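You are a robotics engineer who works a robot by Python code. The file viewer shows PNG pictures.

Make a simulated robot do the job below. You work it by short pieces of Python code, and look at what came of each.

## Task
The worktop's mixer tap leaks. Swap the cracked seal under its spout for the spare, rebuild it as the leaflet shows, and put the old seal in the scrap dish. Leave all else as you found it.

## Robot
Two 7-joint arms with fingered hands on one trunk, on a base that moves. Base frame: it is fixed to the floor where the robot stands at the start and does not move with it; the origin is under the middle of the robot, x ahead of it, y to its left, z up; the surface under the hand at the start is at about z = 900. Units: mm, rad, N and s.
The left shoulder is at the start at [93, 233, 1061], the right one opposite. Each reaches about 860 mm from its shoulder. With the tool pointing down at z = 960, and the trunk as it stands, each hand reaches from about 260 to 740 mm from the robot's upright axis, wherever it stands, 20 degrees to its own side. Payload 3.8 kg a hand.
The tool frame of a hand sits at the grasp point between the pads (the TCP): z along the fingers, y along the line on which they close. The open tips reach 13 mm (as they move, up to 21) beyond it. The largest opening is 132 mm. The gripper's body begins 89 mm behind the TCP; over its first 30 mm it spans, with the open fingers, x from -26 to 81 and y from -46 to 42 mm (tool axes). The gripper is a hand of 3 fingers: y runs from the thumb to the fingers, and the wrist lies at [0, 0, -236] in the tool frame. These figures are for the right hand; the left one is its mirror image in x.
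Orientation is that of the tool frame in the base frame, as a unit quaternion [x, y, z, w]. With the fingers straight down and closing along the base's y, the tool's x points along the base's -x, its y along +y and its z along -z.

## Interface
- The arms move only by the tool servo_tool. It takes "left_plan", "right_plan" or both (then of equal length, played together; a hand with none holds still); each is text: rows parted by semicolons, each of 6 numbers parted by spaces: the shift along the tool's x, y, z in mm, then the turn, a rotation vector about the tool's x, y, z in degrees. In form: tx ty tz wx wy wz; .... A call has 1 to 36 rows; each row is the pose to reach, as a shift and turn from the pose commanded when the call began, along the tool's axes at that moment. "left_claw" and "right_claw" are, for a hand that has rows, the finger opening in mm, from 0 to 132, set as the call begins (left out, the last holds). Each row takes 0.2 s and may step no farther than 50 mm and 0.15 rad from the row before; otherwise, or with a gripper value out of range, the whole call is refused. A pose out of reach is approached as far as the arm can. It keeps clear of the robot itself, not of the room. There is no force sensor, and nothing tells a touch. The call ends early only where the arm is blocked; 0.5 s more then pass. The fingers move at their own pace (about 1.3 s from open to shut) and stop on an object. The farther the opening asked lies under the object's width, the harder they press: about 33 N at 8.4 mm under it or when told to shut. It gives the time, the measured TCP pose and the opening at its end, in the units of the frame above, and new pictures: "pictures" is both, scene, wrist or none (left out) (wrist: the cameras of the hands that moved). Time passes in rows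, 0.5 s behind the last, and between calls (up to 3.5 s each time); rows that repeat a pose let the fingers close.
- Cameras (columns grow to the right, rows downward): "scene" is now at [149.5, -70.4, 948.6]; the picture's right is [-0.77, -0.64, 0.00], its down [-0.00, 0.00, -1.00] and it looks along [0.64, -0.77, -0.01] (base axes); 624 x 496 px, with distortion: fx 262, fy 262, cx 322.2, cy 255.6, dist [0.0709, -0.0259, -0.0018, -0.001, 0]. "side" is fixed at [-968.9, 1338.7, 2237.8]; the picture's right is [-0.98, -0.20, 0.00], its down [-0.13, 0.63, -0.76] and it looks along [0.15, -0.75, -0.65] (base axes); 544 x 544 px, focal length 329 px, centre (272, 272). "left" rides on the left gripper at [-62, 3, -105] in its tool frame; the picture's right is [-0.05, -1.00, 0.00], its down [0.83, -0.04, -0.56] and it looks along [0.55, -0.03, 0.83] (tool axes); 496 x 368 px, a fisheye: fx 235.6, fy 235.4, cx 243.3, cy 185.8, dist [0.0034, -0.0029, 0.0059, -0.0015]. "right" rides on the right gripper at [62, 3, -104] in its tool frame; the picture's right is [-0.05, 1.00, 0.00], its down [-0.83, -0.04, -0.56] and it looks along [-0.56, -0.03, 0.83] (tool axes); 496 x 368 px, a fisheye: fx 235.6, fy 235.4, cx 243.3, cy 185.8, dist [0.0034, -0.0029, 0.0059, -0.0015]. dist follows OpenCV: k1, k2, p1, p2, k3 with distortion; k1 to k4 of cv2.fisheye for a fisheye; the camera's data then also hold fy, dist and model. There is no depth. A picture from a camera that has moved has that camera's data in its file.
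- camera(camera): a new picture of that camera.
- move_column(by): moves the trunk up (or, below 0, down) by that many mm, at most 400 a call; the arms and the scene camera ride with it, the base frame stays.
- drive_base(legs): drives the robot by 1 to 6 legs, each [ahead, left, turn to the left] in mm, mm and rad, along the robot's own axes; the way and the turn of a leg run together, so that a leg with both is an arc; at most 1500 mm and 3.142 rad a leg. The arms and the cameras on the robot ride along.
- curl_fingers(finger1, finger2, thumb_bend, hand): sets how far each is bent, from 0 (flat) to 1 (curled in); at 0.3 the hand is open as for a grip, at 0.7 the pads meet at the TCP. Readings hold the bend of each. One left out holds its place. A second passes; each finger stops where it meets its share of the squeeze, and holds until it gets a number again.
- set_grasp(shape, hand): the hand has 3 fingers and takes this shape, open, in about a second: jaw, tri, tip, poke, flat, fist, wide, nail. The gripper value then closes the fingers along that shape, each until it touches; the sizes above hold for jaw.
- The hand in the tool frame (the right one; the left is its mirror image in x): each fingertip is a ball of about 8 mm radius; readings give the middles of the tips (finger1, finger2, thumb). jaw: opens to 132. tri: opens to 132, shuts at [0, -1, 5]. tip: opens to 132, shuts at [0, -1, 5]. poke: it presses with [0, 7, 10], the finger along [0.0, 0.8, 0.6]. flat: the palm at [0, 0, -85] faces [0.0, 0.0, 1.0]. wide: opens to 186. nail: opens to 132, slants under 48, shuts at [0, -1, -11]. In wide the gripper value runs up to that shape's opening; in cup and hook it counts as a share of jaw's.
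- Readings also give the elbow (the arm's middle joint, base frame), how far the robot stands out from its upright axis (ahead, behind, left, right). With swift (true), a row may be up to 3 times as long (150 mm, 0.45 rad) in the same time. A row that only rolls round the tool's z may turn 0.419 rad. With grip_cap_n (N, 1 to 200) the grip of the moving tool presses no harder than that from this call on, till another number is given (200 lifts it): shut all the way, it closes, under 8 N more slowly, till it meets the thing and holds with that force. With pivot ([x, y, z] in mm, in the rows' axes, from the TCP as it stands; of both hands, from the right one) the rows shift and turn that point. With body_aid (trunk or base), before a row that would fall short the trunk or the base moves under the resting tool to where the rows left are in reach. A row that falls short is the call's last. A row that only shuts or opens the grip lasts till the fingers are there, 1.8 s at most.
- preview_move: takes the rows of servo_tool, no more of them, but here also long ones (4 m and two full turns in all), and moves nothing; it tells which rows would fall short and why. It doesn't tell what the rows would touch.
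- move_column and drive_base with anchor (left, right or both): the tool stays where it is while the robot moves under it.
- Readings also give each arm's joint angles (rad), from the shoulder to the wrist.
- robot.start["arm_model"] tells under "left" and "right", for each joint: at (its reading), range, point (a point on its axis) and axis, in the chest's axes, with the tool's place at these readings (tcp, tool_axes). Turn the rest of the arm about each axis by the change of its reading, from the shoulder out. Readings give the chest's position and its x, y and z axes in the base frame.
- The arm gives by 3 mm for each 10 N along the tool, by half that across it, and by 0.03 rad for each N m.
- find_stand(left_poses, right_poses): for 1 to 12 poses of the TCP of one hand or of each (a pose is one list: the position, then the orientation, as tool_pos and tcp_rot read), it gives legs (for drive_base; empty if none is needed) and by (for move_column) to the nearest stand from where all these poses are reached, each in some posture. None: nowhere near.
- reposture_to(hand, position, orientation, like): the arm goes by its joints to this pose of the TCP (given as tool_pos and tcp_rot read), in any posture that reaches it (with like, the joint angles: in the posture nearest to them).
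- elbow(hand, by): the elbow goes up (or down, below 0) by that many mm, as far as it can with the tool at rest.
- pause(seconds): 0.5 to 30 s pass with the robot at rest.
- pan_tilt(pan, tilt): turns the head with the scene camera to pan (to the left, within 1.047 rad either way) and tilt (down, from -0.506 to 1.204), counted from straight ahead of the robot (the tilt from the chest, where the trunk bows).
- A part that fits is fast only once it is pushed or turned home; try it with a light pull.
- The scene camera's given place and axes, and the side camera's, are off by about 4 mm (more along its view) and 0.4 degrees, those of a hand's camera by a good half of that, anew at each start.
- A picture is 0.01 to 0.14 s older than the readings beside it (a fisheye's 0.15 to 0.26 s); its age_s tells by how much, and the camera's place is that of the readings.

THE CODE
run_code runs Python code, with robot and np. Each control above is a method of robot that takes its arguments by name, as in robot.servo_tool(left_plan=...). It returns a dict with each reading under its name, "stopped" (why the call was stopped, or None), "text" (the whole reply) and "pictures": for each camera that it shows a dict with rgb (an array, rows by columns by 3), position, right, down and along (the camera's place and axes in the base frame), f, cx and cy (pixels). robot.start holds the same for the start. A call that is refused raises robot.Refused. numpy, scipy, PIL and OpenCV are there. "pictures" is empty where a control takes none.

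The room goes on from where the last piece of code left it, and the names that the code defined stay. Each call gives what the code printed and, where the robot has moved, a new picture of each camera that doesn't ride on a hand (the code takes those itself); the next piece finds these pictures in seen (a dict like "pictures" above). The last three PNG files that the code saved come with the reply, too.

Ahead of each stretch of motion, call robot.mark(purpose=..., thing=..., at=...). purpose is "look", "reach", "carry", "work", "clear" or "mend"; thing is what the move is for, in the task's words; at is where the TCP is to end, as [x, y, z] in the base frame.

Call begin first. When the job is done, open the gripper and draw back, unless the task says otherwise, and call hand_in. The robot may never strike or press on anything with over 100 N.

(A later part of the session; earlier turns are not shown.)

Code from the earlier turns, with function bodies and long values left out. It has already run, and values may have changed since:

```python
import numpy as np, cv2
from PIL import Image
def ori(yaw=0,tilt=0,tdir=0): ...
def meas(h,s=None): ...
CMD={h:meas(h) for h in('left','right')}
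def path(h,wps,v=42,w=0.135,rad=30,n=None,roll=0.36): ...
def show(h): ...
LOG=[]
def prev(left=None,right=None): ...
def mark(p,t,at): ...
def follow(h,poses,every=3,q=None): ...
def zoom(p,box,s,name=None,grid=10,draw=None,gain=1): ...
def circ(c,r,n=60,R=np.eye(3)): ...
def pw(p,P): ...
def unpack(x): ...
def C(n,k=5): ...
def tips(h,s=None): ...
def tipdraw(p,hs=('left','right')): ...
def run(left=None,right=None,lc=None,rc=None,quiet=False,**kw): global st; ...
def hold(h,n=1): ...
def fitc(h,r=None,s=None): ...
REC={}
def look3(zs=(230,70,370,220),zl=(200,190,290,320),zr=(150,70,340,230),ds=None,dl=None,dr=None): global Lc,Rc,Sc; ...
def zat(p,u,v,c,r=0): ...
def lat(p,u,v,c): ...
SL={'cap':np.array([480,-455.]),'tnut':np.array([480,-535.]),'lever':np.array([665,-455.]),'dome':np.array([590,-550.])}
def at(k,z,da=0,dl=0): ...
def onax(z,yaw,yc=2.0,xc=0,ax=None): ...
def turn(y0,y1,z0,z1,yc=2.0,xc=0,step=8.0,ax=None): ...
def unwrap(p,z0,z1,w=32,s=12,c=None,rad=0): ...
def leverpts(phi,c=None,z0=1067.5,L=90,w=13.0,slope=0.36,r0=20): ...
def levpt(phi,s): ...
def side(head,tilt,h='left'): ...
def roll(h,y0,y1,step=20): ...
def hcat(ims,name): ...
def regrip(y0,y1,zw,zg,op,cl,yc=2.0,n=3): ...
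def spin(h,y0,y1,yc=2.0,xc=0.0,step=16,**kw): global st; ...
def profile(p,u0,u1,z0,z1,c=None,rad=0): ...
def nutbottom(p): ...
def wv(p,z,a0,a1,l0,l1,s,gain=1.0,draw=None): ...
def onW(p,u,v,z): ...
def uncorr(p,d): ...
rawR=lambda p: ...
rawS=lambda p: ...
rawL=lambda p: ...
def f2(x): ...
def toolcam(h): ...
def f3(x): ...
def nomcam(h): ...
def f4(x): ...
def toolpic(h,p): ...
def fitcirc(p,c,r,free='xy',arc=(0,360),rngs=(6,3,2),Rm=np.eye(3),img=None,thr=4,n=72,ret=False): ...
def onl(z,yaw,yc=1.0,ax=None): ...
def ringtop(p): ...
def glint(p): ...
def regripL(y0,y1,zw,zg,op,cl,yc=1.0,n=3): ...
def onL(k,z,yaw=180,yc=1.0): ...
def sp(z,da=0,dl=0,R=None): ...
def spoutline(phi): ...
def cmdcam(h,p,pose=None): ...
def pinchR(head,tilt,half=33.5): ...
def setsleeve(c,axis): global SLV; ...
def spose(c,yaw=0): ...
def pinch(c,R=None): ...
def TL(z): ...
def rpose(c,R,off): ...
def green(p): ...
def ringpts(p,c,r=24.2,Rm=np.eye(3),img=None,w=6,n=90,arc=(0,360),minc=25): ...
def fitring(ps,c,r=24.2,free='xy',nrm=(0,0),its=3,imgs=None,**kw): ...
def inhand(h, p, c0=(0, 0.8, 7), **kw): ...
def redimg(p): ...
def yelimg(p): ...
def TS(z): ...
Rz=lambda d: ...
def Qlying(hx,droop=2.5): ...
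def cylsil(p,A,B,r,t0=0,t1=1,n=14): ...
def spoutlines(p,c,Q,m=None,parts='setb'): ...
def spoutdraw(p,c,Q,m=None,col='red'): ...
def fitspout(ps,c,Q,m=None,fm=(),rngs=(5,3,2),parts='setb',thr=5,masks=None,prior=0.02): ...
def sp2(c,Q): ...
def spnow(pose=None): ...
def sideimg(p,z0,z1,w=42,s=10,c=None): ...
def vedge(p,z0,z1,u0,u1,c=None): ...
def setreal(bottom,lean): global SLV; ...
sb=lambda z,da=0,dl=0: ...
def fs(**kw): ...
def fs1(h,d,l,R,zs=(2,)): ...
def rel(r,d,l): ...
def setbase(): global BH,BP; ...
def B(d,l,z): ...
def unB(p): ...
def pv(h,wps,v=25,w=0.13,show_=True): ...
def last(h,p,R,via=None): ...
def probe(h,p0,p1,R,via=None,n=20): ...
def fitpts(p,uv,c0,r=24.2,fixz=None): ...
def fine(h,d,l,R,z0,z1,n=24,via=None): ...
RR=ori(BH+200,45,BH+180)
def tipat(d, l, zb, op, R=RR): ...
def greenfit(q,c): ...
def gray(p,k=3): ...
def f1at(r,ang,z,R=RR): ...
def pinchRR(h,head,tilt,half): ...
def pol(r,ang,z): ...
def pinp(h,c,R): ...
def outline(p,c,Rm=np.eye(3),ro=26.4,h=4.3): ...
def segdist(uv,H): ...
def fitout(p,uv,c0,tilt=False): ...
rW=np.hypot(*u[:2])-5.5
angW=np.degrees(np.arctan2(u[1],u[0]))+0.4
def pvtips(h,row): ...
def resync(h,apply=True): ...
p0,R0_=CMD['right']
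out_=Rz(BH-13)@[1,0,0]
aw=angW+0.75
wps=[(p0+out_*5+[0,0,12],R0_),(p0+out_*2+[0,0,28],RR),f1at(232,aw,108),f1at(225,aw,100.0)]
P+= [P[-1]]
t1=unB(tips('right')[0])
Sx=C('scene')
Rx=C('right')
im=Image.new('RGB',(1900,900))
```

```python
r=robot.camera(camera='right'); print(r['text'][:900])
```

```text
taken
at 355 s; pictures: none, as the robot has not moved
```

```python
st=robot.pause(seconds=0.5); show('right'); print(st['t'],st['right_bend'])
t1=unB(tips('right')[0]); print(t1.round(1),np.hypot(*t1[:2]),np.degrees(np.arctan2(t1[1],t1[0])))
```

```text
right pos [  93.7 -183.6  121.9] err [-0.8  1.8  0.7] rot err(W,deg) [ 0.18 -0.07  0.03] open 40.1 fingers 
   tips [[11.4, 34.2, 6.6], [-12.5, 19.0, 6.4], [-0.1, -19.7, 3.6]] J [1.1, 0.37, -1.047, 1.435, -2.054, 1.637, -0.763] elbow [ 219. -421.  385.]
355.3 [0.54, 0.63, 0.64]
[216.3 -40.4 101.3] 220.0733684614567 -10.56832694224957
at 355 s; pictures: scene, side
```

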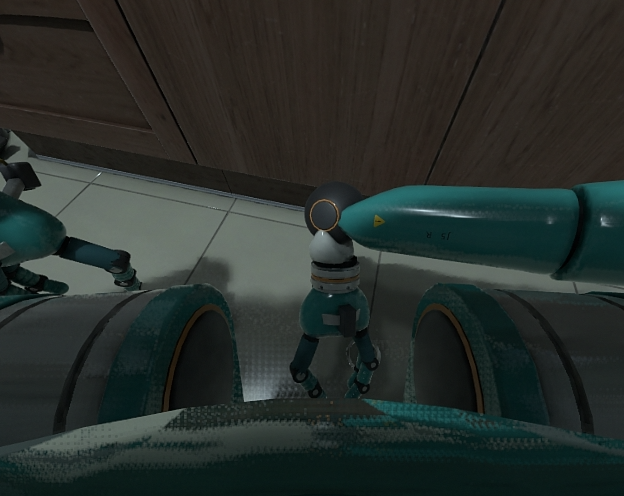

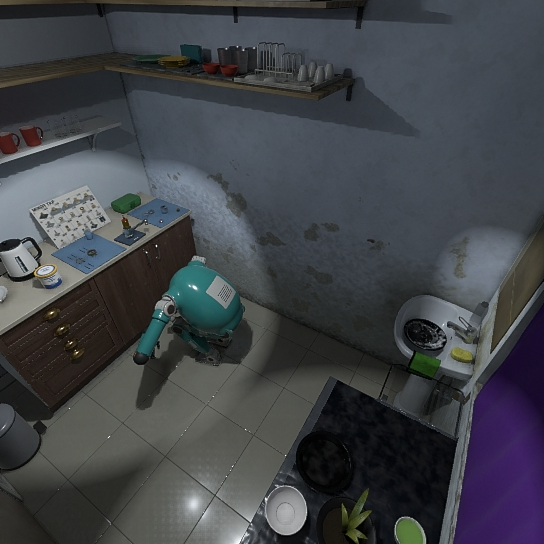

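```python
p0,R0_=CMD['right']; u=Rz(BH+angW)@[1,0,0]
ss=[0.5,1.5,3.5,7,13,21,29,37,45,52]
P=[(p0+u*s+[0,0,0.016*s],R0_) for s in ss]
P+=[(p0+u*60+[0,0,5],R0_),(p0+u*68+[0,0,20],R0_),(p0+u*72+[0,0,36],R0_)]
prev(right=P)
mark('mend','white ring',P[-1][0])
run(right=P)
print([unB(t).round(1) for t in tips('right')])
Sx=C('scene');Rx=C('right')
im=Image.new('RGB',(1900,900)); im.paste(zoom(Sx,(200,160,500,420),3,gain=1.8),(0,0)); im.paste(zoom(Rx,(0,0,496,368),2,gain=1.8,grid=50),(900,0)); im.save('a.png')
```

```text
13 rows: right hand would fall short: row 5 (row 5: the arm would meet the robot's body; short by 5.0 mm and 0.0 rad; another posture of the arm reaches the last pose; with body_aid the robot looks for a place from which the rows are in reach)
right fingertips at the last pose, as now bent (base frame): [[101.0, -259.0, 137.0], [82.0, -251.0, 157.0], [86.0, -211.0, 160.0]]
NOTE stopped in row 2 (right hand): the arm was blocked (arm near the robot's body); the commanded pose is now the measured one ["stopped in row 2 (right hand): the arm was blocked (arm near the robot's body); the commanded pose is now the measured one"]
Traceback (most recent call last):
  File "code162", line 7, in <module>
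    run(right=P)
    ~~~^^^^^^^^^
  File "code21", line 18, in run
    if st['stopped']: raise RuntimeError('stopped: '+str(st['stopped']))
                      ^^^^^^^^^^^^^^^^^^^^^^^^^^^^^^^^^^^^^^^^^^^^^^^^^^
RuntimeError: stopped: stopped in row 2 (right hand): the arm was blocked (arm near the robot's body); the commanded pose is now the measured one
at 356 s; pictures: scene, side
```

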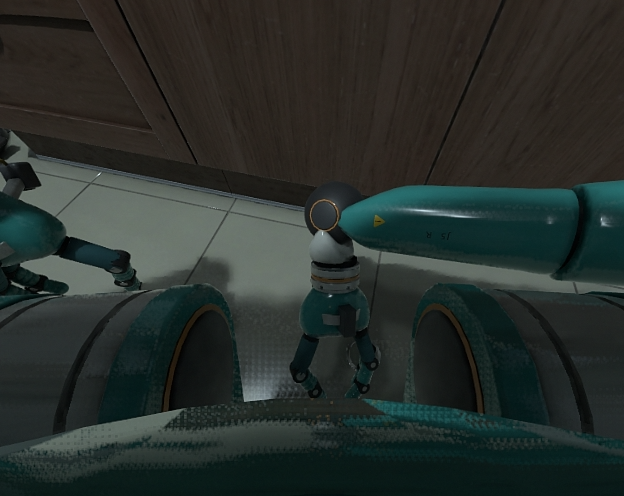

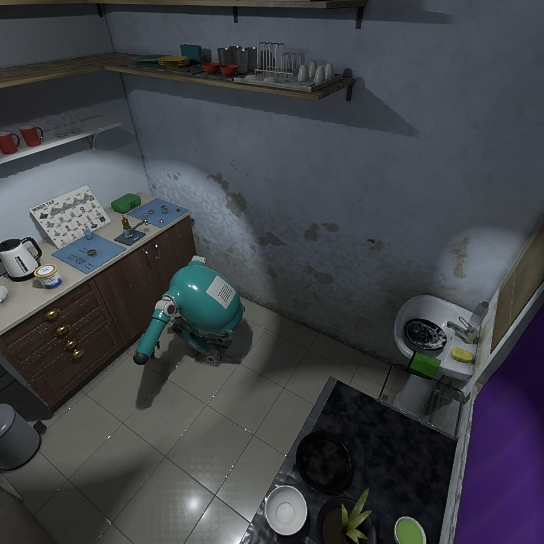

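```python
print(LOG[-1]); CMD['right']=meas('right'); resync('right')
p0,R0_=CMD['right']; u=Rz(BH)@[1,0,0]
P=path('right',[(p0+[0,0,22],R0_),(p0+u*25+[0,0,45],R0_)],v=14,rad=10)
prev(right=P)
```

```text
t: 356.1
left_tool_pos: [161.0, 84.4, 214.5]
left_tcp_rot: [-0.038, 0.999, 0.0, -0.002]
left_opening: 69.3
left_shape: jaw
left_bend: [0.49, 0.49, 0.49]
left_fingertips: [[-11.3, 42.8, 4.5], [11.7, 42.4, 5.0], [0.5, -44.0, 4.2]]
left_joint angles: [0.522, 1.26, -0.548, 2.349, -2.494, 1.309, -0.283]
left_elbow: [48.8, 340.4, 550.0]
right_tool_pos: [23.9, -204.7, 121.9]
right_tcp_rot: [0.917, 0.115, -0.373, -0.086]
right_opening: 45.9
right_shape: fingers
right_bend: [0.51, 0.63, 0.64]
right_fingertips: [[12.2, 40.1, 5.6], [-12.5, 19.0, 6.4], [-0.1, -19.7, 3.6]]
right_joint angles: [1.1, 0.37, -1.047, 1.435, -2.054, 1.637, -0.763]
right_elbow: [59.0, -470.8, 385.4]
right joints allow a turn about the tool's z of: [2.793, 0.0]
trunk travel left (down, up): [-3.0, 478.0]
robot x, y, heading: [-178.9, -172.3, -0.099]
stands out: [435.0, 294.0, 605.0, 346.0]
chest position: [-52.1, -183.8, 712.5]
chest axes: [[0.6709, -0.065, -0.7387], [0.0964, 0.9953, 0.0], [0.7352, -0.0712, 0.6741]]
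head pan, tilt: [-0.002, 1.0]
stopped in row 2 (right hand): the arm was blocked (arm near the robot's body); the commanded pose is now the measured one
right 14 resid 0.37 dp [-0.31 -0.12 -0.17] drot [-0.05 -0.02  0.07]
5 rows: every row is in reach
right fingertips at the last pose, as now bent (base frame): [[59.0, -242.0, 145.0], [39.0, -228.0, 166.0], [43.0, -188.0, 169.0]]
at 356 s; pictures: scene, side
```

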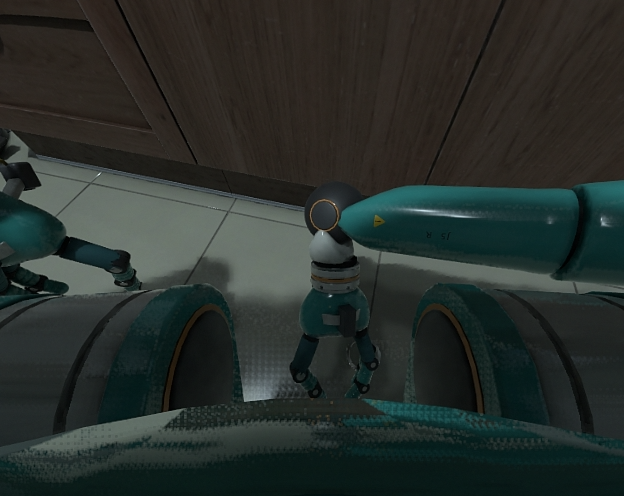

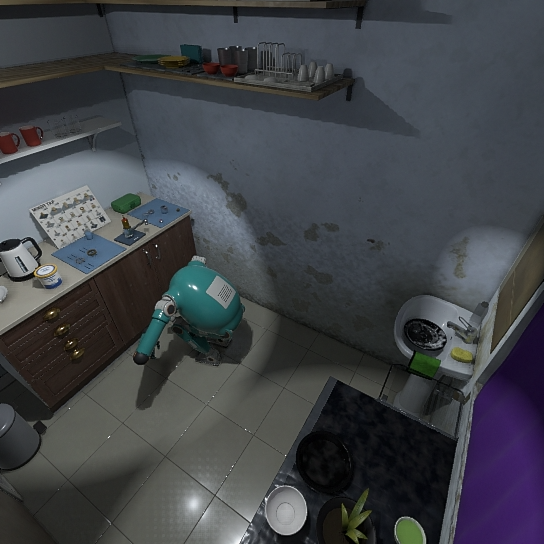

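```python
mark('clear','white ring',P[-1][0])
run(right=P,rc=53,grip_cap_n=200)
print([unB(t).round(1) for t in tips('right')])
for k_ in REC: print(k_, type(REC[k_]), (list(REC[k_].keys()) if isinstance(REC[k_],dict) else [getattr(x,'shape',type(x)) for x in REC[k_]]))
print(SL)
```

```text
t 357.5 rows 5
right pos [ 117.5 -177.7  166.2] err [ 0.1 -0.3 -0.5] rot err(W,deg) [-0.04 -0.03 -0.03] open 52.4 jaw 
   tips [[12.1, 35.5, 5.4], [-12.2, 34.4, 5.6], [0.3, -34.7, 3.8]] J [1.147, 0.412, -1.002, 1.56, -1.988, 1.735, -0.684] elbow [ 240. -425.  394.]
[array([242.5, -41.8, 145.8]), array([225.9, -49.1, 162. ]), array([218.8,  20.2, 171.7])]
cap_pick <class 'dict'> ['cmd', 'meas', 'tips', 'R', 'S', 'L']
cap_down <class 'dict'> ['cmd', 'meas', 'R']
tnut_free <class 'dict'> ['cmd', 'meas', 'S', 'R', 'nb']
tnut_inhand <class 'dict'> ['R', 'uv']
tnut_down <class 'dict'> ['cmd', 'meas', 'R']
lever_pick <class 'dict'> ['cmd', 'R', 'S', 'L', 'tips']
lever_free <class 'dict'> ['cmd', 'R', 'S', 'L']
lever_down <class 'dict'> ['cmd', 'R']
dome_pick <class 'dict'> ['cmd', 'R', 'S', 'L']
dome_free <class 'dict'> ['cmd', 'R', 'S', 'L']
dome_down <class 'dict'> ['cmd', 'R']
rnut_free <class 'dict'> ['cmd', 'S', 'L', 'R']
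rnut_up <class 'dict'> ['cmd', 'S', 'L', 'R']
rnut_down <class 'dict'> ['cmd', 'L']
spout_pick <class 'dict'> ['cmd', 'L', 'S', 'R']
spout_up <class 'dict'> ['cmd', 'L', 'S', 'R']
spout_level <class 'dict'> ['cmd', 'L', 'S', 'R', 'SLV']
spout_re <class 'dict'> ['cmd', 'R', 'S']
{'cap': array([ 480., -455.]), 'tnut': array([ 484., -646.]), 'lever': array([ 650., -500.]), 'dome': array([ 565., -575.]), 'rnut': array([567.,  74.]), 'old': array([567. , 164.5]), 'spare': array([657. , 165.5])}
at 358 s; pictures: scene, side
```

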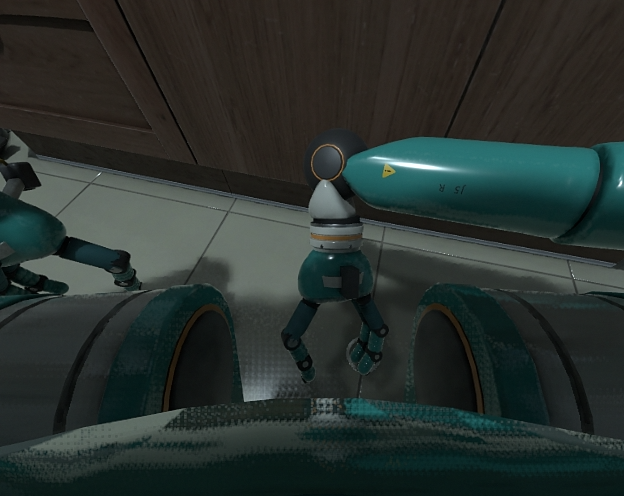

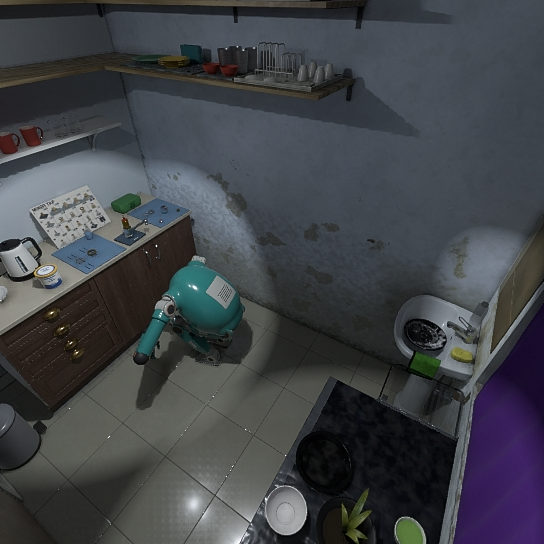

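```python
im=Image.new('RGB',(1984,1472))
im.paste(zoom(REC['dome_free']['R'],(124,60,372,244),4),(0,0))
im.paste(zoom(REC['lever_free']['R'],(0,0,496,368),2,grid=50),(992,0))
for i,k_ in enumerate(['dome_free','lever_free']):
    q=REC[k_]['S']; c_=pw(q,[REC[k_]['cmd'][0]])[0].round().astype(int)
    im.paste(zoom(q,(c_[0]-62,c_[1]-40,c_[0]+62,c_[1]+52),8),(992*i,736))
im.save('a.png')
print(REC['dome_pick']['cmd'],REC['dome_down']['cmd'])
DB,DR=31.2,26.5
def rakepose(d,l,z,R,db=DB,dr=DR):
    dn=np.array([0,0,-1.]); e=dn-R[:,2]*(dn@R[:,2]); e/=np.linalg.norm(e)
    return (B(d,l,z)-R[:,2]*db-e*dr,R)
for tilt in (35,45,55):
  for td in (180,170,160,150):
    for dy in (0,20,-20):
        R_=ori(BH+td+dy,tilt,BH+td)
        a_=rakepose(240,0,100,R_)[0]; b_=rakepose(80,13,89.5,R_)[0]
        res=probe('right',a_,b_,R_,n=24)
        print(tilt,td,dy,res, 'need TCP d<=',unB(rakepose(106,13,89.5,R_)[0]).round())
```

```text
(array([ 516.1, -193.9, 1042. ]), array([[ 1., -0.,  0.],
       [-0., -1., -0.],
       [ 0.,  0., -1.]])) (array([ 565. , -573.8,  937.6]), array([[ 1., -0.,  0.],
       [-0., -1., -0.],
       [ 0.,  0., -1.]]))
35 180 0 ([110.0, 10.0, 132.0], "the arm would meet the robot's bod", '0.0') need TCP d<= [102.  13. 130.]
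35 180 20 ([140.0, 8.0, 134.0], "the arm would meet the robot's bod", '0.0') need TCP d<= [102.  13. 130.]
35 180 -20 ([127.0, 9.0, 134.0], "the arm would meet the robot's bod", '0.0') need TCP d<= [102.  13. 130.]
35 170 0 ([123.0, 10.0, 133.0], "the arm would meet the robot's bod", '0.0') need TCP d<= [102.  14. 130.]
35 170 20 ([122.0, 10.0, 133.0], "the arm would meet the robot's bod", '0.0') need TCP d<= [102.  14. 130.]
35 170 -20 ([136.0, 9.0, 134.0], "the arm would meet the robot's bod", '0.0') need TCP d<= [102.  14. 130.]
35 160 0 ([136.0, 9.0, 134.0], "the arm would meet the robot's bod", '0.0') need TCP d<= [102.  14. 130.]
35 160 20 ([135.0, 10.0, 134.0], "the arm would meet the robot's bod", '0.0') need TCP d<= [102.  14. 130.]
35 160 -20 ([141.0, 9.0, 135.0], "the arm would meet the robot's bod", '0.0') need TCP d<= [102.  14. 130.]
35 150 0 ([149.0, 9.0, 135.0], "the arm would meet the robot's bod", '0.0') need TCP d<= [103.  15. 130.]
35 150 20 ([163.0, 8.0, 136.0], "the arm would meet the robot's bod", '0.0') need TCP d<= [103.  15. 130.]
35 150 -20 ([150.0, 9.0, 135.0], "the arm would meet the robot's bod", '0.0') need TCP d<= [103.  15. 130.]
45 180 0 ([99.0, 12.0, 131.0], "the arm would meet the robot's bod", '0.0') need TCP d<= [109.  13. 130.]
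45 180 20 ([119.0, 10.0, 133.0], "the arm would meet the robot's bod", '0.0') need TCP d<= [109.  13. 130.]
45 180 -20 ([123.0, 10.0, 133.0], "the arm would meet the robot's bod", '0.0') need TCP d<= [109.  13. 130.]
45 170 0 ([123.0, 9.0, 133.0], "the arm would meet the robot's bod", '0.0') need TCP d<= [109.  12. 130.]
45 170 20 ([114.0, 10.0, 132.0], "the arm would meet the robot's bod", '0.0') need TCP d<= [109.  12. 130.]
45 170 -20 ([127.0, 9.0, 133.0], "the arm would meet the robot's bod", '0.0') need TCP d<= [109.  12. 130.]
45 160 0 ([125.0, 8.0, 133.0], "the arm would meet the robot's bod", '0.0') need TCP d<= [109.  12. 130.]
45 160 20 ([107.0, 10.0, 132.0], "the arm would meet the robot's bod", '0.0') need TCP d<= [109.  12. 130.]
45 160 -20 ([136.0, 8.0, 134.0], "the arm would meet the robot's bod", '0.0') need TCP d<= [109.  12. 130.]
45 150 0 ([137.0, 7.0, 134.0], "the arm would meet the robot's bod", '0.0') need TCP d<= [109.  11. 130.]
45 150 20 ([127.0, 8.0, 133.0], "the arm would meet the robot's bod", '0.0') need TCP d<= [109.  11. 130.]
45 150 -20 ([144.0, 6.0, 134.0], "the arm would meet the robot's bod", '0.0') need TCP d<= [109.  11. 130.]
55 180 0 ([96.0, 13.0, 129.0], "the arm would meet the robot's bod", '0.0') need TCP d<= [116.  13. 129.]
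55 180 20 ([110.0, 11.0, 130.0], "the arm would meet the robot's bod", '0.0') need TCP d<= [116.  13. 129.]
55 180 -20 ([104.0, 12.0, 130.0], "the arm would meet the robot's bod", '0.0') need TCP d<= [116.  13. 129.]
55 170 0 ([104.0, 10.0, 130.0], "the arm would meet the robot's bod", '0.0') need TCP d<= [116.  11. 129.]
55 170 20 ([103.0, 10.0, 130.0], "the arm would meet the robot's bod", '0.0') need TCP d<= [116.  11. 129.]
55 170 -20 ([115.0, 9.0, 131.0], "the arm would meet the robot's bod", '0.0') need TCP d<= [116.  11. 129.]
55 160 0 ([116.0, 7.0, 131.0], "the arm would meet the robot's bod", '0.0') need TCP d<= [116.   9. 129.]
55 160 20 ([98.0, 9.0, 130.0], "the arm would meet the robot's bod", '0.0') need TCP d<= [116.   9. 129.]
55 160 -20 ([129.0, 6.0, 132.0], "the arm would meet the robot's bod", '0.0') need TCP d<= [116.   9. 129.]
55 150 0 ([129.0, 5.0, 132.0], "the arm would meet the robot's bod", '0.0') need TCP d<= [115.   8. 129.]
55 150 20 ([110.0, 6.0, 131.0], "the arm would meet the robot's bod", '0.0') need TCP d<= [115.   8. 129.]
55 150 -20 ([139.0, 4.0, 132.0], "the arm would meet the robot's bod", '0.0') need TCP d<= [115.   8. 129.]
at 358 s; pictures: scene, side, a.png
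```

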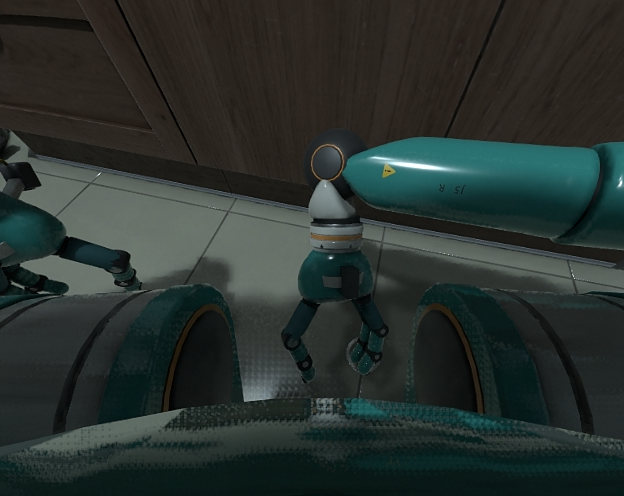

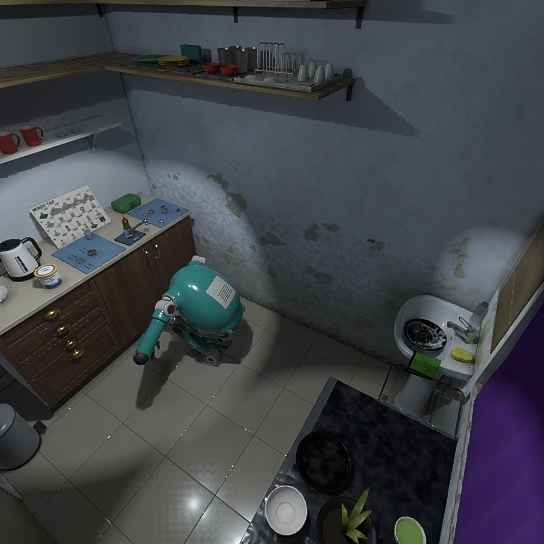

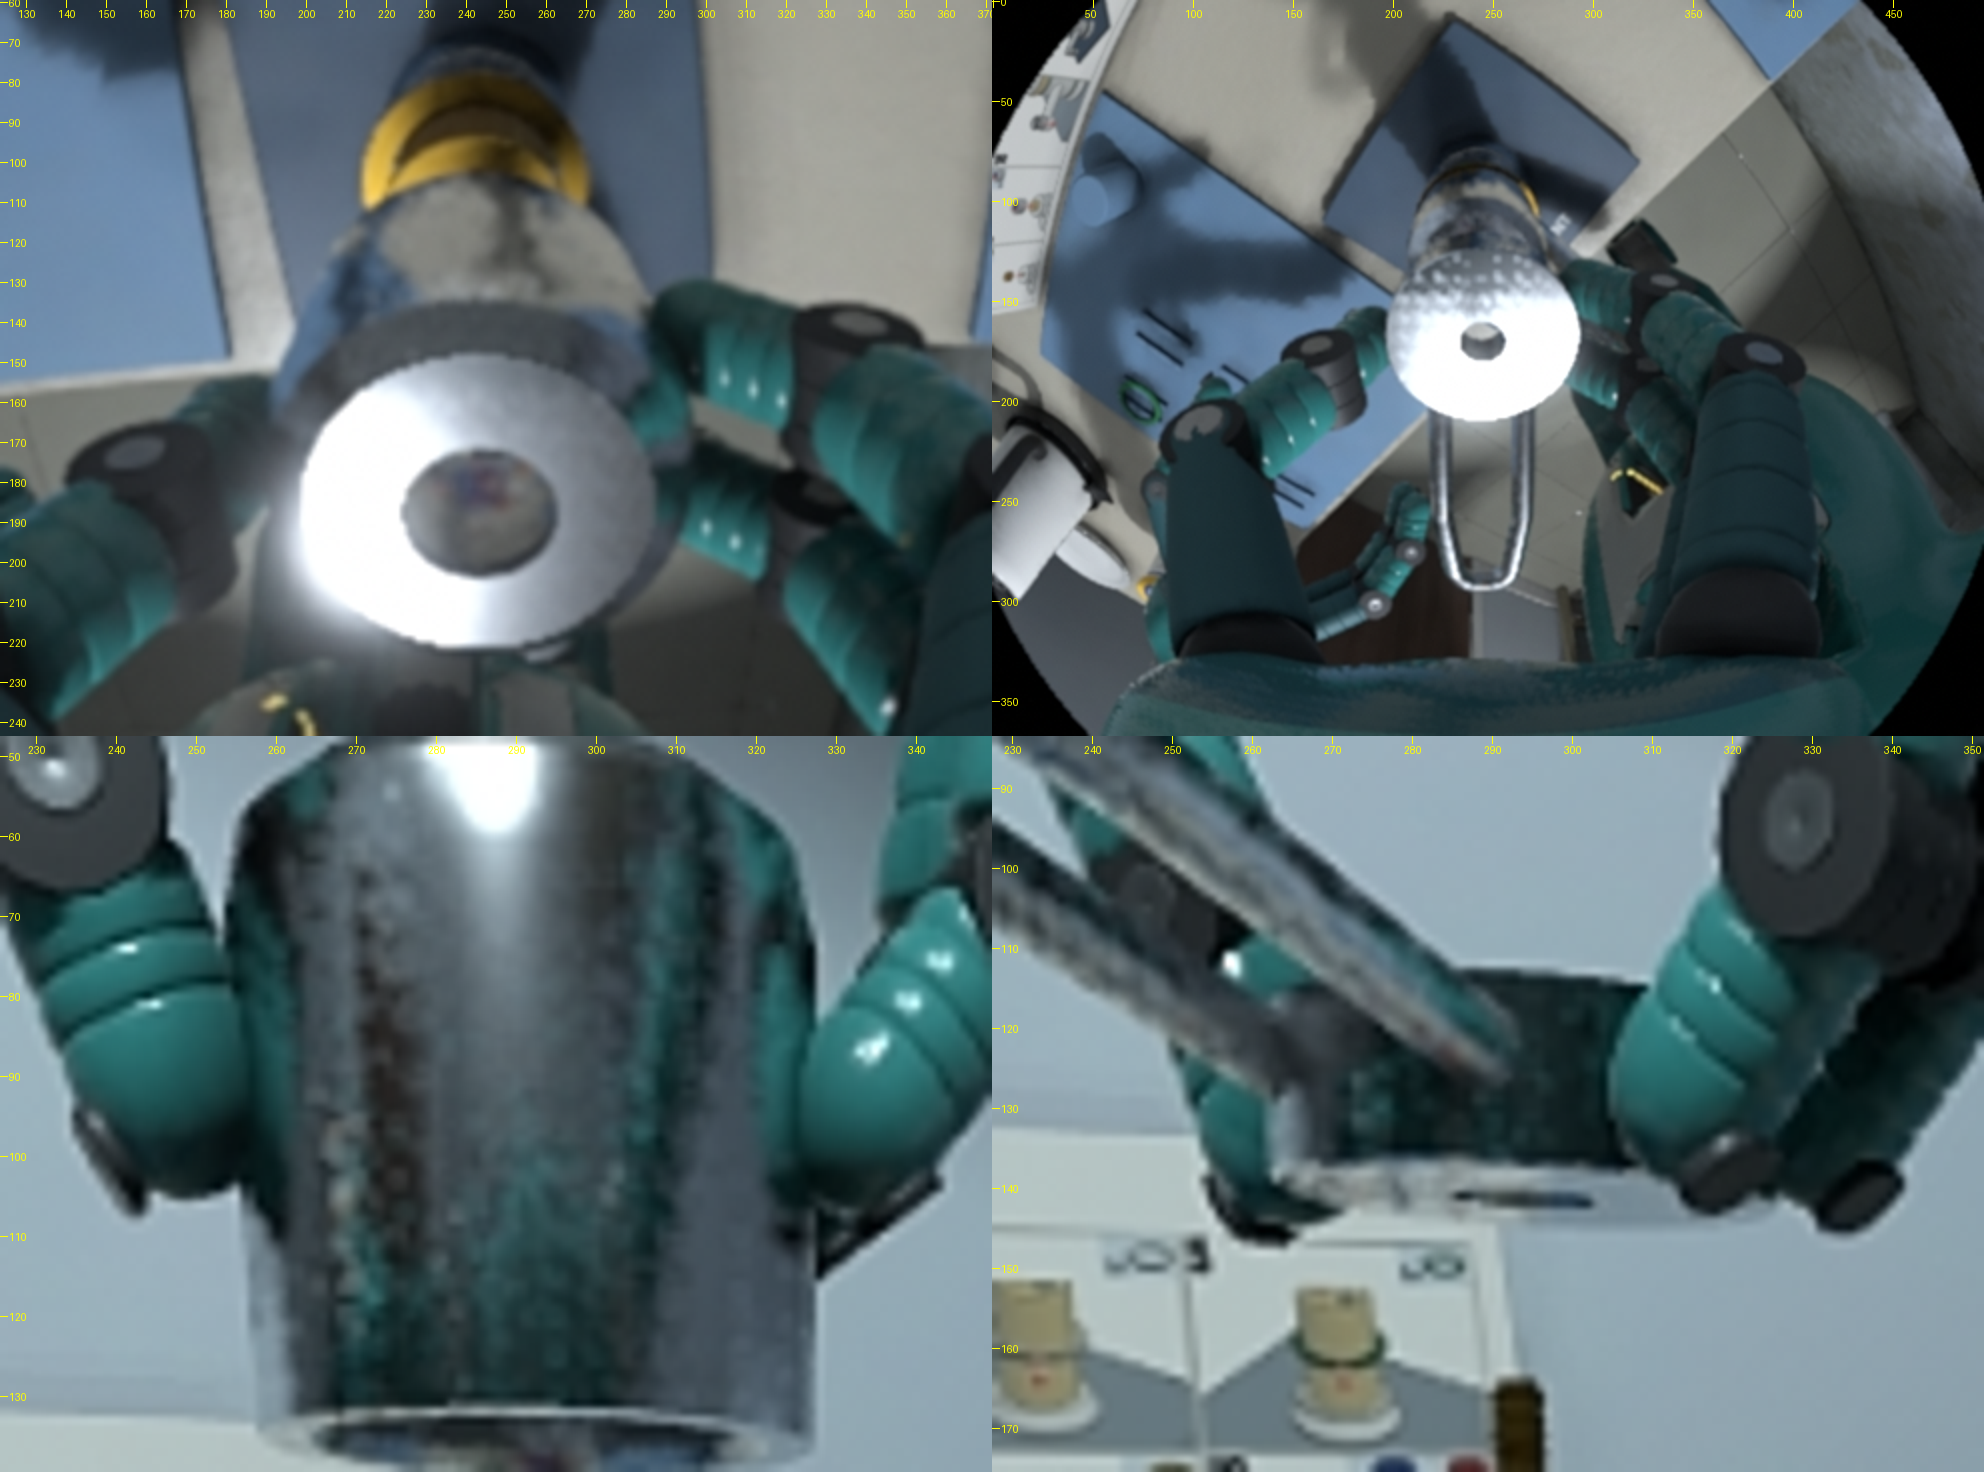

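```python
RV=ori(BH+180)
for tgt in [(385,-70,200),(380,-90,215),(370,-120,215)]:
    r,_=pv('right',[(B(*tgt),RV)]); print(tgt,r['text'].split('\n')[0])
pd_=REC['dome_down']['cmd']
print(fs(right=[pd_,(pd_[0]+[0,0,90],pd_[1]),(pd_[0]+[-200,60,90],pd_[1])]))
```

```text
(385, -70, 200) every row is in reach
(380, -90, 215) every row is in reach
(370, -120, 215) every row is in reach
legs: [[75.0, -75.0, 0.0]] | by: 400.0
at 358 s; pictures: scene, side
```

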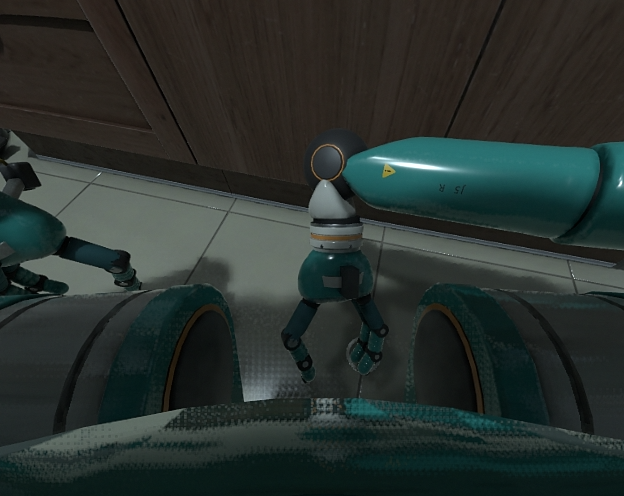

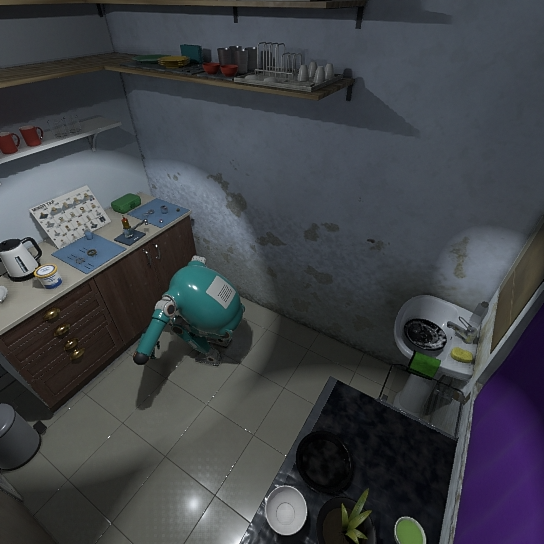

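```python
tg=B(375,-110,215)
mark('mend','dome, as a rake for the dropped rings',tg)
P=path('right',[(tg,RV)],v=40,w=0.13)
run(right=P)
print(st['stands out'])
st=robot.move_column(by=400); print(st['text'])
```

```text
t 359.6 rows 8
right pos [ 283.2 -233.5  215.6] err [0.4 1.7 0.6] rot err(W,deg) [ 0.14 -0.07 -0.17] open 52.4 jaw 
   tips [[12.1, 35.5, 5.4], [-12.2, 34.4, 5.6], [0.3, -34.7, 3.8]] J [1.094, 0.777, -0.92, 2.161, -2.546, 1.702, -0.234] elbow [ 272. -535.  435.]
[465.0, 294.0, 605.0, 466.0]
t: 365.1
left_tool_pos: [160.1, 85.3, 614.2]
left_tcp_rot: [-0.038, 0.999, 0.0, -0.003]
left_opening: 69.3
left_shape: jaw
left_bend: [0.49, 0.49, 0.49]
left_fingertips: [[-11.3, 42.8, 4.5], [11.7, 42.4, 5.0], [0.5, -44.0, 4.2]]
left_joint angles: [0.518, 1.129, -0.721, 2.122, -2.302, 1.358, -0.424]
left_elbow: [3.8, 326.4, 934.2]
right_tool_pos: [183.4, -318.9, 614.0]
right_tcp_rot: [0.999, -0.051, 0.0, -0.002]
right_opening: 52.4
right_shape: jaw
right_bend: [0.54, 0.54, 0.54]
right_fingertips: [[12.1, 35.5, 5.4], [-12.2, 34.4, 5.6], [0.3, -34.7, 3.8]]
right_joint angles: [1.035, 0.738, -1.112, 1.887, -2.292, 1.491, -0.276]
right_elbow: [54.3, -585.6, 891.2]
trunk travel left (down, up): [-403.0, 78.0]
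robot x, y, heading: [-178.9, -172.3, -0.099]
stands out: [465.0, 280.0, 587.0, 454.0]
chest position: [-148.3, -174.2, 1101.2]
chest axes: [[0.9114, -0.0883, -0.4019], [0.0964, 0.9953, 0.0], [0.4, -0.0388, 0.9157]]
head pan, tilt: [-0.002, 1.0]
at 365 s; pictures: scene, side
```

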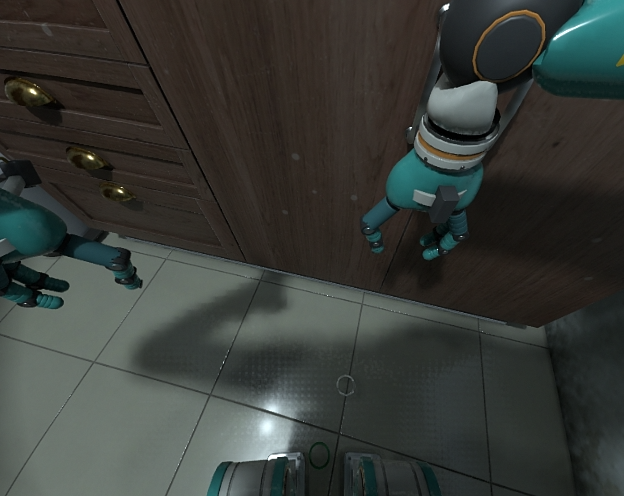

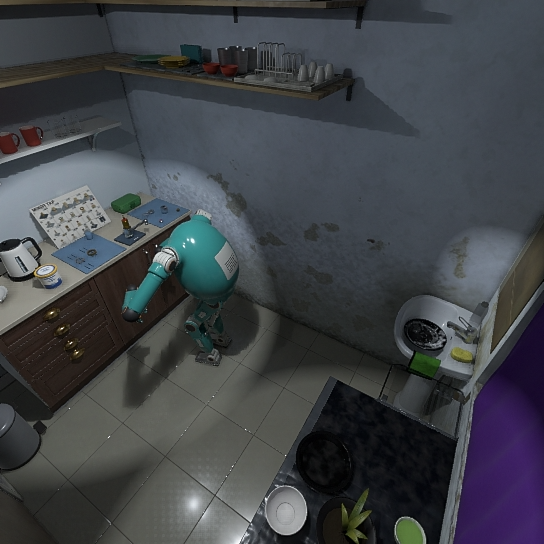

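```python
for h in('left','right'): CMD[h]=meas(h); resync(h)
RDm=pd_[1]; pD=pd_[0]
wps=[(np.array([290,-400,850.]),RDm),(np.array([310,-520,1025.]),RDm),(pD+[0,0,75],RDm),(pD,RDm)]
r,PP=pv('right',wps,v=42); print(r['text'])
follow('right',PP,every=2)
for dd in [(0,0),(40,-20),(60,-40),(75,-75)]:
    print(dd, fs(right=[(pD-Rz(BH)@[dd[0],dd[1],0],RDm),(pD+[0,0,60]-Rz(BH)@[dd[0],dd[1],0],RDm)]))
print(robot.start['trunk travel left (down, up)'],robot.start['chest position'],robot.start['chest axes'])
```

```text
left 14 resid 0.41 dp [ 0.44 -0.27 -0.11] drot [ 0.01 -0.11 -0.02]
right 14 resid 0.44 dp [-0.2   0.25  1.2 ] drot [-0.24 -0.04  0.2 ]
every row is in reach
right fingertips at the last pose, as now bent (base frame): [[329.0, -772.0, 932.0], [307.0, -763.0, 931.0], [342.0, -702.0, 934.0]]
0 [ 1.04  0.78 -1.09  1.95 -2.26  1.52 -0.25] 0.0 [ 257. -543.  901.]
2 [ 1.03  0.98 -0.96  2.17 -2.12  1.6  -0.17] 0.0 [ 259. -592.  941.]
4 [ 1.03  1.19 -0.81  2.33 -1.93  1.63 -0.11] 0.0 [ 253. -638.  994.]
6 [ 1.02  1.44 -0.62  2.42 -1.67  1.6  -0.12] 0.0 [ 230. -682. 1063.]
8 [ 0.98  1.76 -0.45  2.4  -1.39  1.5  -0.29] 0.0 [ 182. -711. 1153.]
10 [ 1.07  2.1  -0.51  2.3  -1.11  1.4  -0.61] 0.0 [ 114. -710. 1242.]
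12 [ 1.14  2.17 -0.53  2.1  -1.01  1.53 -0.83] 0.0 [  94. -708. 1257.]
14 [ 1.22  1.83 -0.49  1.8  -1.26  1.79 -0.86] 0.0 [ 174. -709. 1183.]
16 [ 1.43  1.56 -0.58  1.44 -1.52  1.94 -1.04] 0.0 [ 238. -674. 1143.]
18 [ 1.62  1.35 -0.71  1.   -1.74  1.93 -1.3 ] 0.0 [ 287. -621. 1134.]
20 [ 1.47  1.36 -0.7   1.07 -1.71  1.81 -1.27] 0.0 [ 279. -633. 1108.]
(0, 0) legs: [[75.0, -75.0, 0.0]] | by: 0.0
(40, -20) legs: [[75.0, 0.0, 0.0]] | by: 0.0
(60, -40) legs: [[0.0, -75.0, 0.0]] | by: 0.0
(75, -75) legs: [] | by: 0.0
[-350.0, 132.0] [47.1, 0.2, 1049.4] [[0.874, 0.0, -0.4859], [0.0, 1.0, 0.0], [0.4859, 0.0, 0.874]]
at 365 s; pictures: scene, side
```

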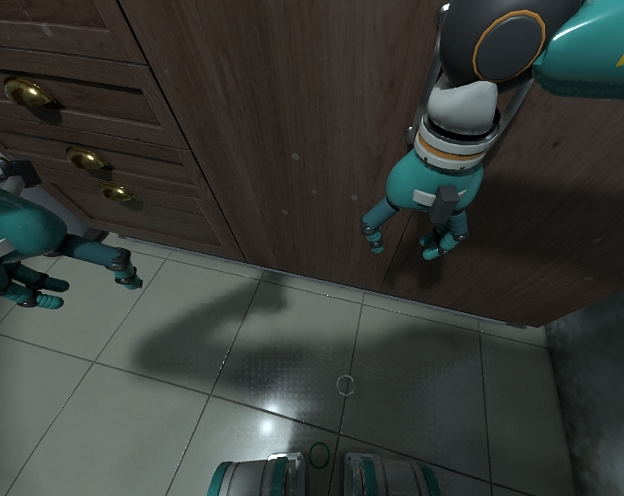

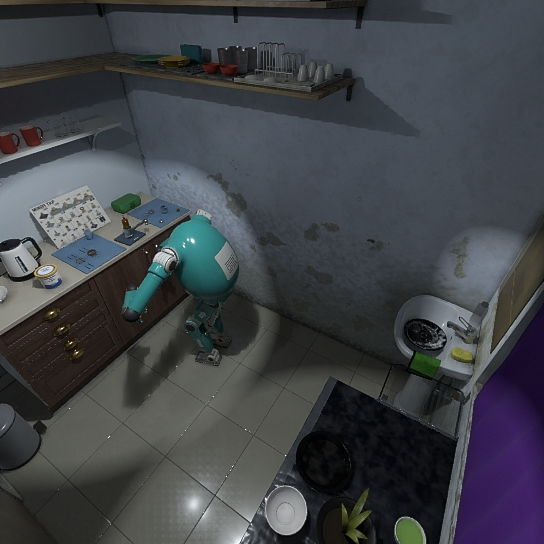

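```python
mark('mend','dome, as a rake for the dropped rings',pD)
wps=[(np.array([285,-390,850.]),RDm),(np.array([330,-510,1015.]),RDm),(pD+[0,0,62],RDm)]
P=path('right',wps,v=46,rad=70); P+=[(pD+[0,0,60],RDm)]
run(right=P,rc=76)
Rx=C('right'); q=cmdcam('right',Rx)
dr=[(circ([565,-575,906.4],26.5),'red'),(circ([565,-575,956.4],22),'lime'),(circ([565,-575,956.4],8),'lime')]
im=Image.new('RGB',(1984,900)); im.paste(zoom(q,(0,0,496,368),2,grid=50),(0,0)); im.paste(zoom(q,(185,50,309,162),8,draw=dr),(992,0)); im.save('a.png')
```

```text
t 369.1 rows 18
right pos [ 564.5 -574.4  997.2] err [-0.5 -0.6 -0.4] rot err(W,deg) [-0.13  0.09 -0.05] open 76.2 jaw 
   tips [[12.2, 45.5, 4.7], [-12.0, 45.2, 6.5], [0.6, -47.2, 4.2]] J [1.649, 1.374, -0.794, 1.007, -1.689, 1.904, -1.293] elbow [ 285. -624. 1140.]
at 369 s; pictures: scene, side, a.png
```

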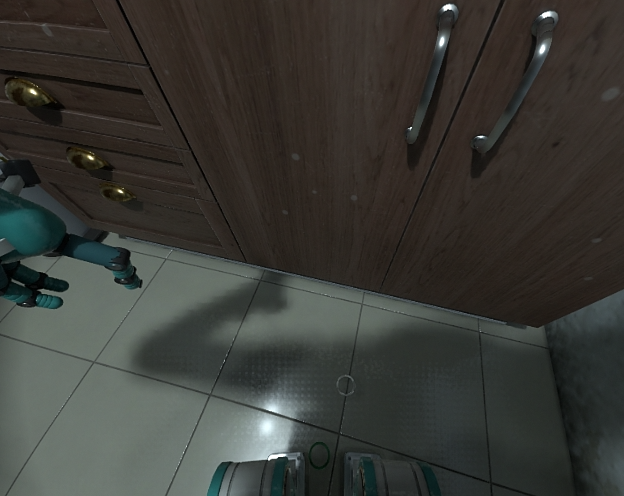

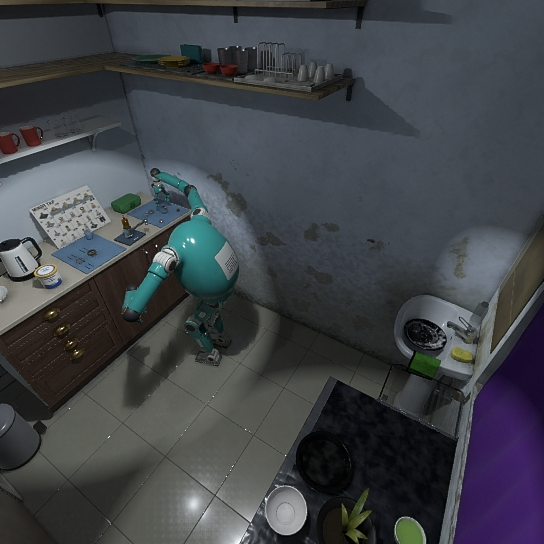

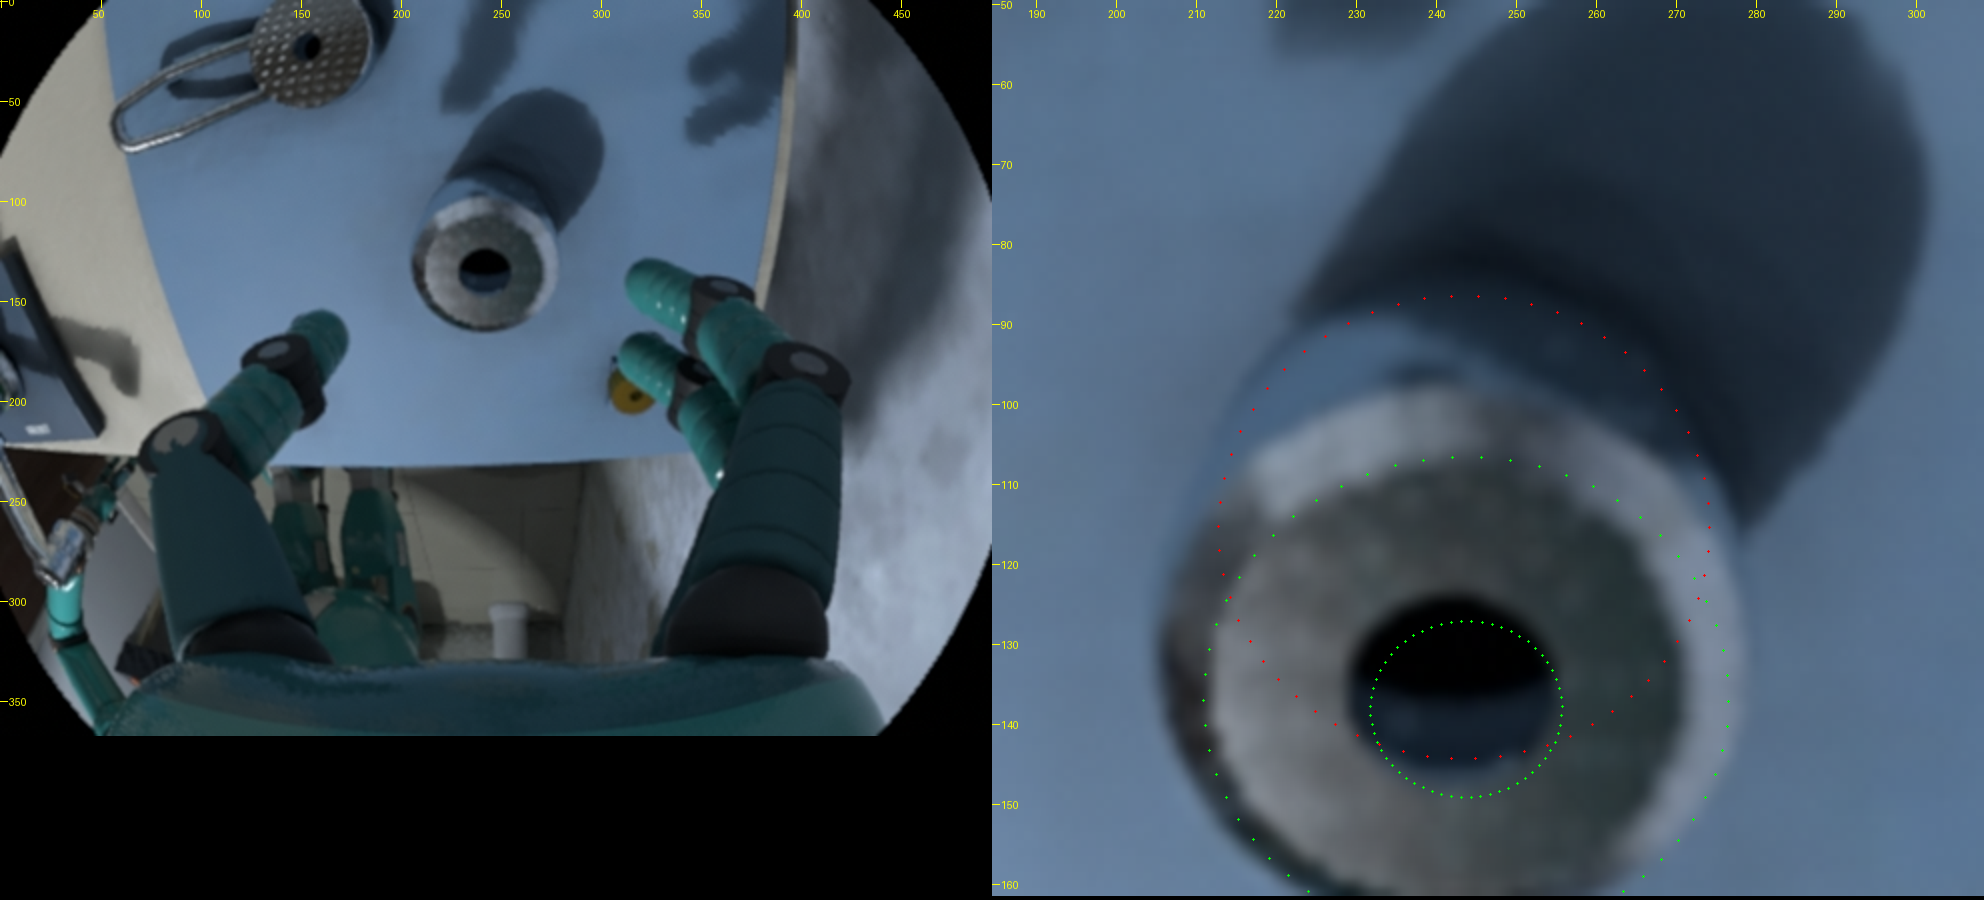

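```python
pDg=np.array([566,-572.5,937.6])
run(right=path('right',[(pDg+[0,0,30],RDm),(pDg,RDm)],v=22,rad=10),quiet=True)
run(right=hold('right',3),rc=41)
mark('mend','dome, as a rake for the dropped rings',B(375,-110,614))
P=path('right',[(pDg+[0,0,85],RDm)],v=30)
run(right=P)
Rx=C('right')
im=Image.new('RGB',(1984,736)); im.paste(zoom(Rx,(124,60,372,244),4),(0,0)); im.paste(zoom(REC['dome_free']['R'],(124,60,372,244),4),(992,0)); im.save('a.png')
REC['dome_up2']=dict(cmd=CMD['right'],R=Rx)
```

```text
t 372.0 rows 3
right pos [ 566.9 -573.1  936.5] err [ 0.9 -0.6 -1.1] rot err(W,deg) [-0.23 -0.04 -0.05] open 46.7 jaw 
   tips [[11.9, 31.1, 5.0], [-12.0, 31.1, 5.0], [0.2, -31.2, 2.6]] J [1.506, 1.375, -0.792, 1.073, -1.662, 1.775, -1.262] elbow [ 278. -634. 1117.]
t 373.3 rows 4
right pos [ 565.7 -572.  1022.9] err [-0.3  0.5  0.3] rot err(W,deg) [-0.25  0.07 -0.05] open 46.4 jaw 
   tips [[11.6, 29.6, 5.2], [-12.0, 31.1, 5.0], [0.2, -31.2, 2.6]] J [1.754, 1.372, -0.88, 0.956, -1.672, 1.927, -1.312] elbow [ 287. -617. 1157.]
at 373 s; pictures: scene, side, a.png
```

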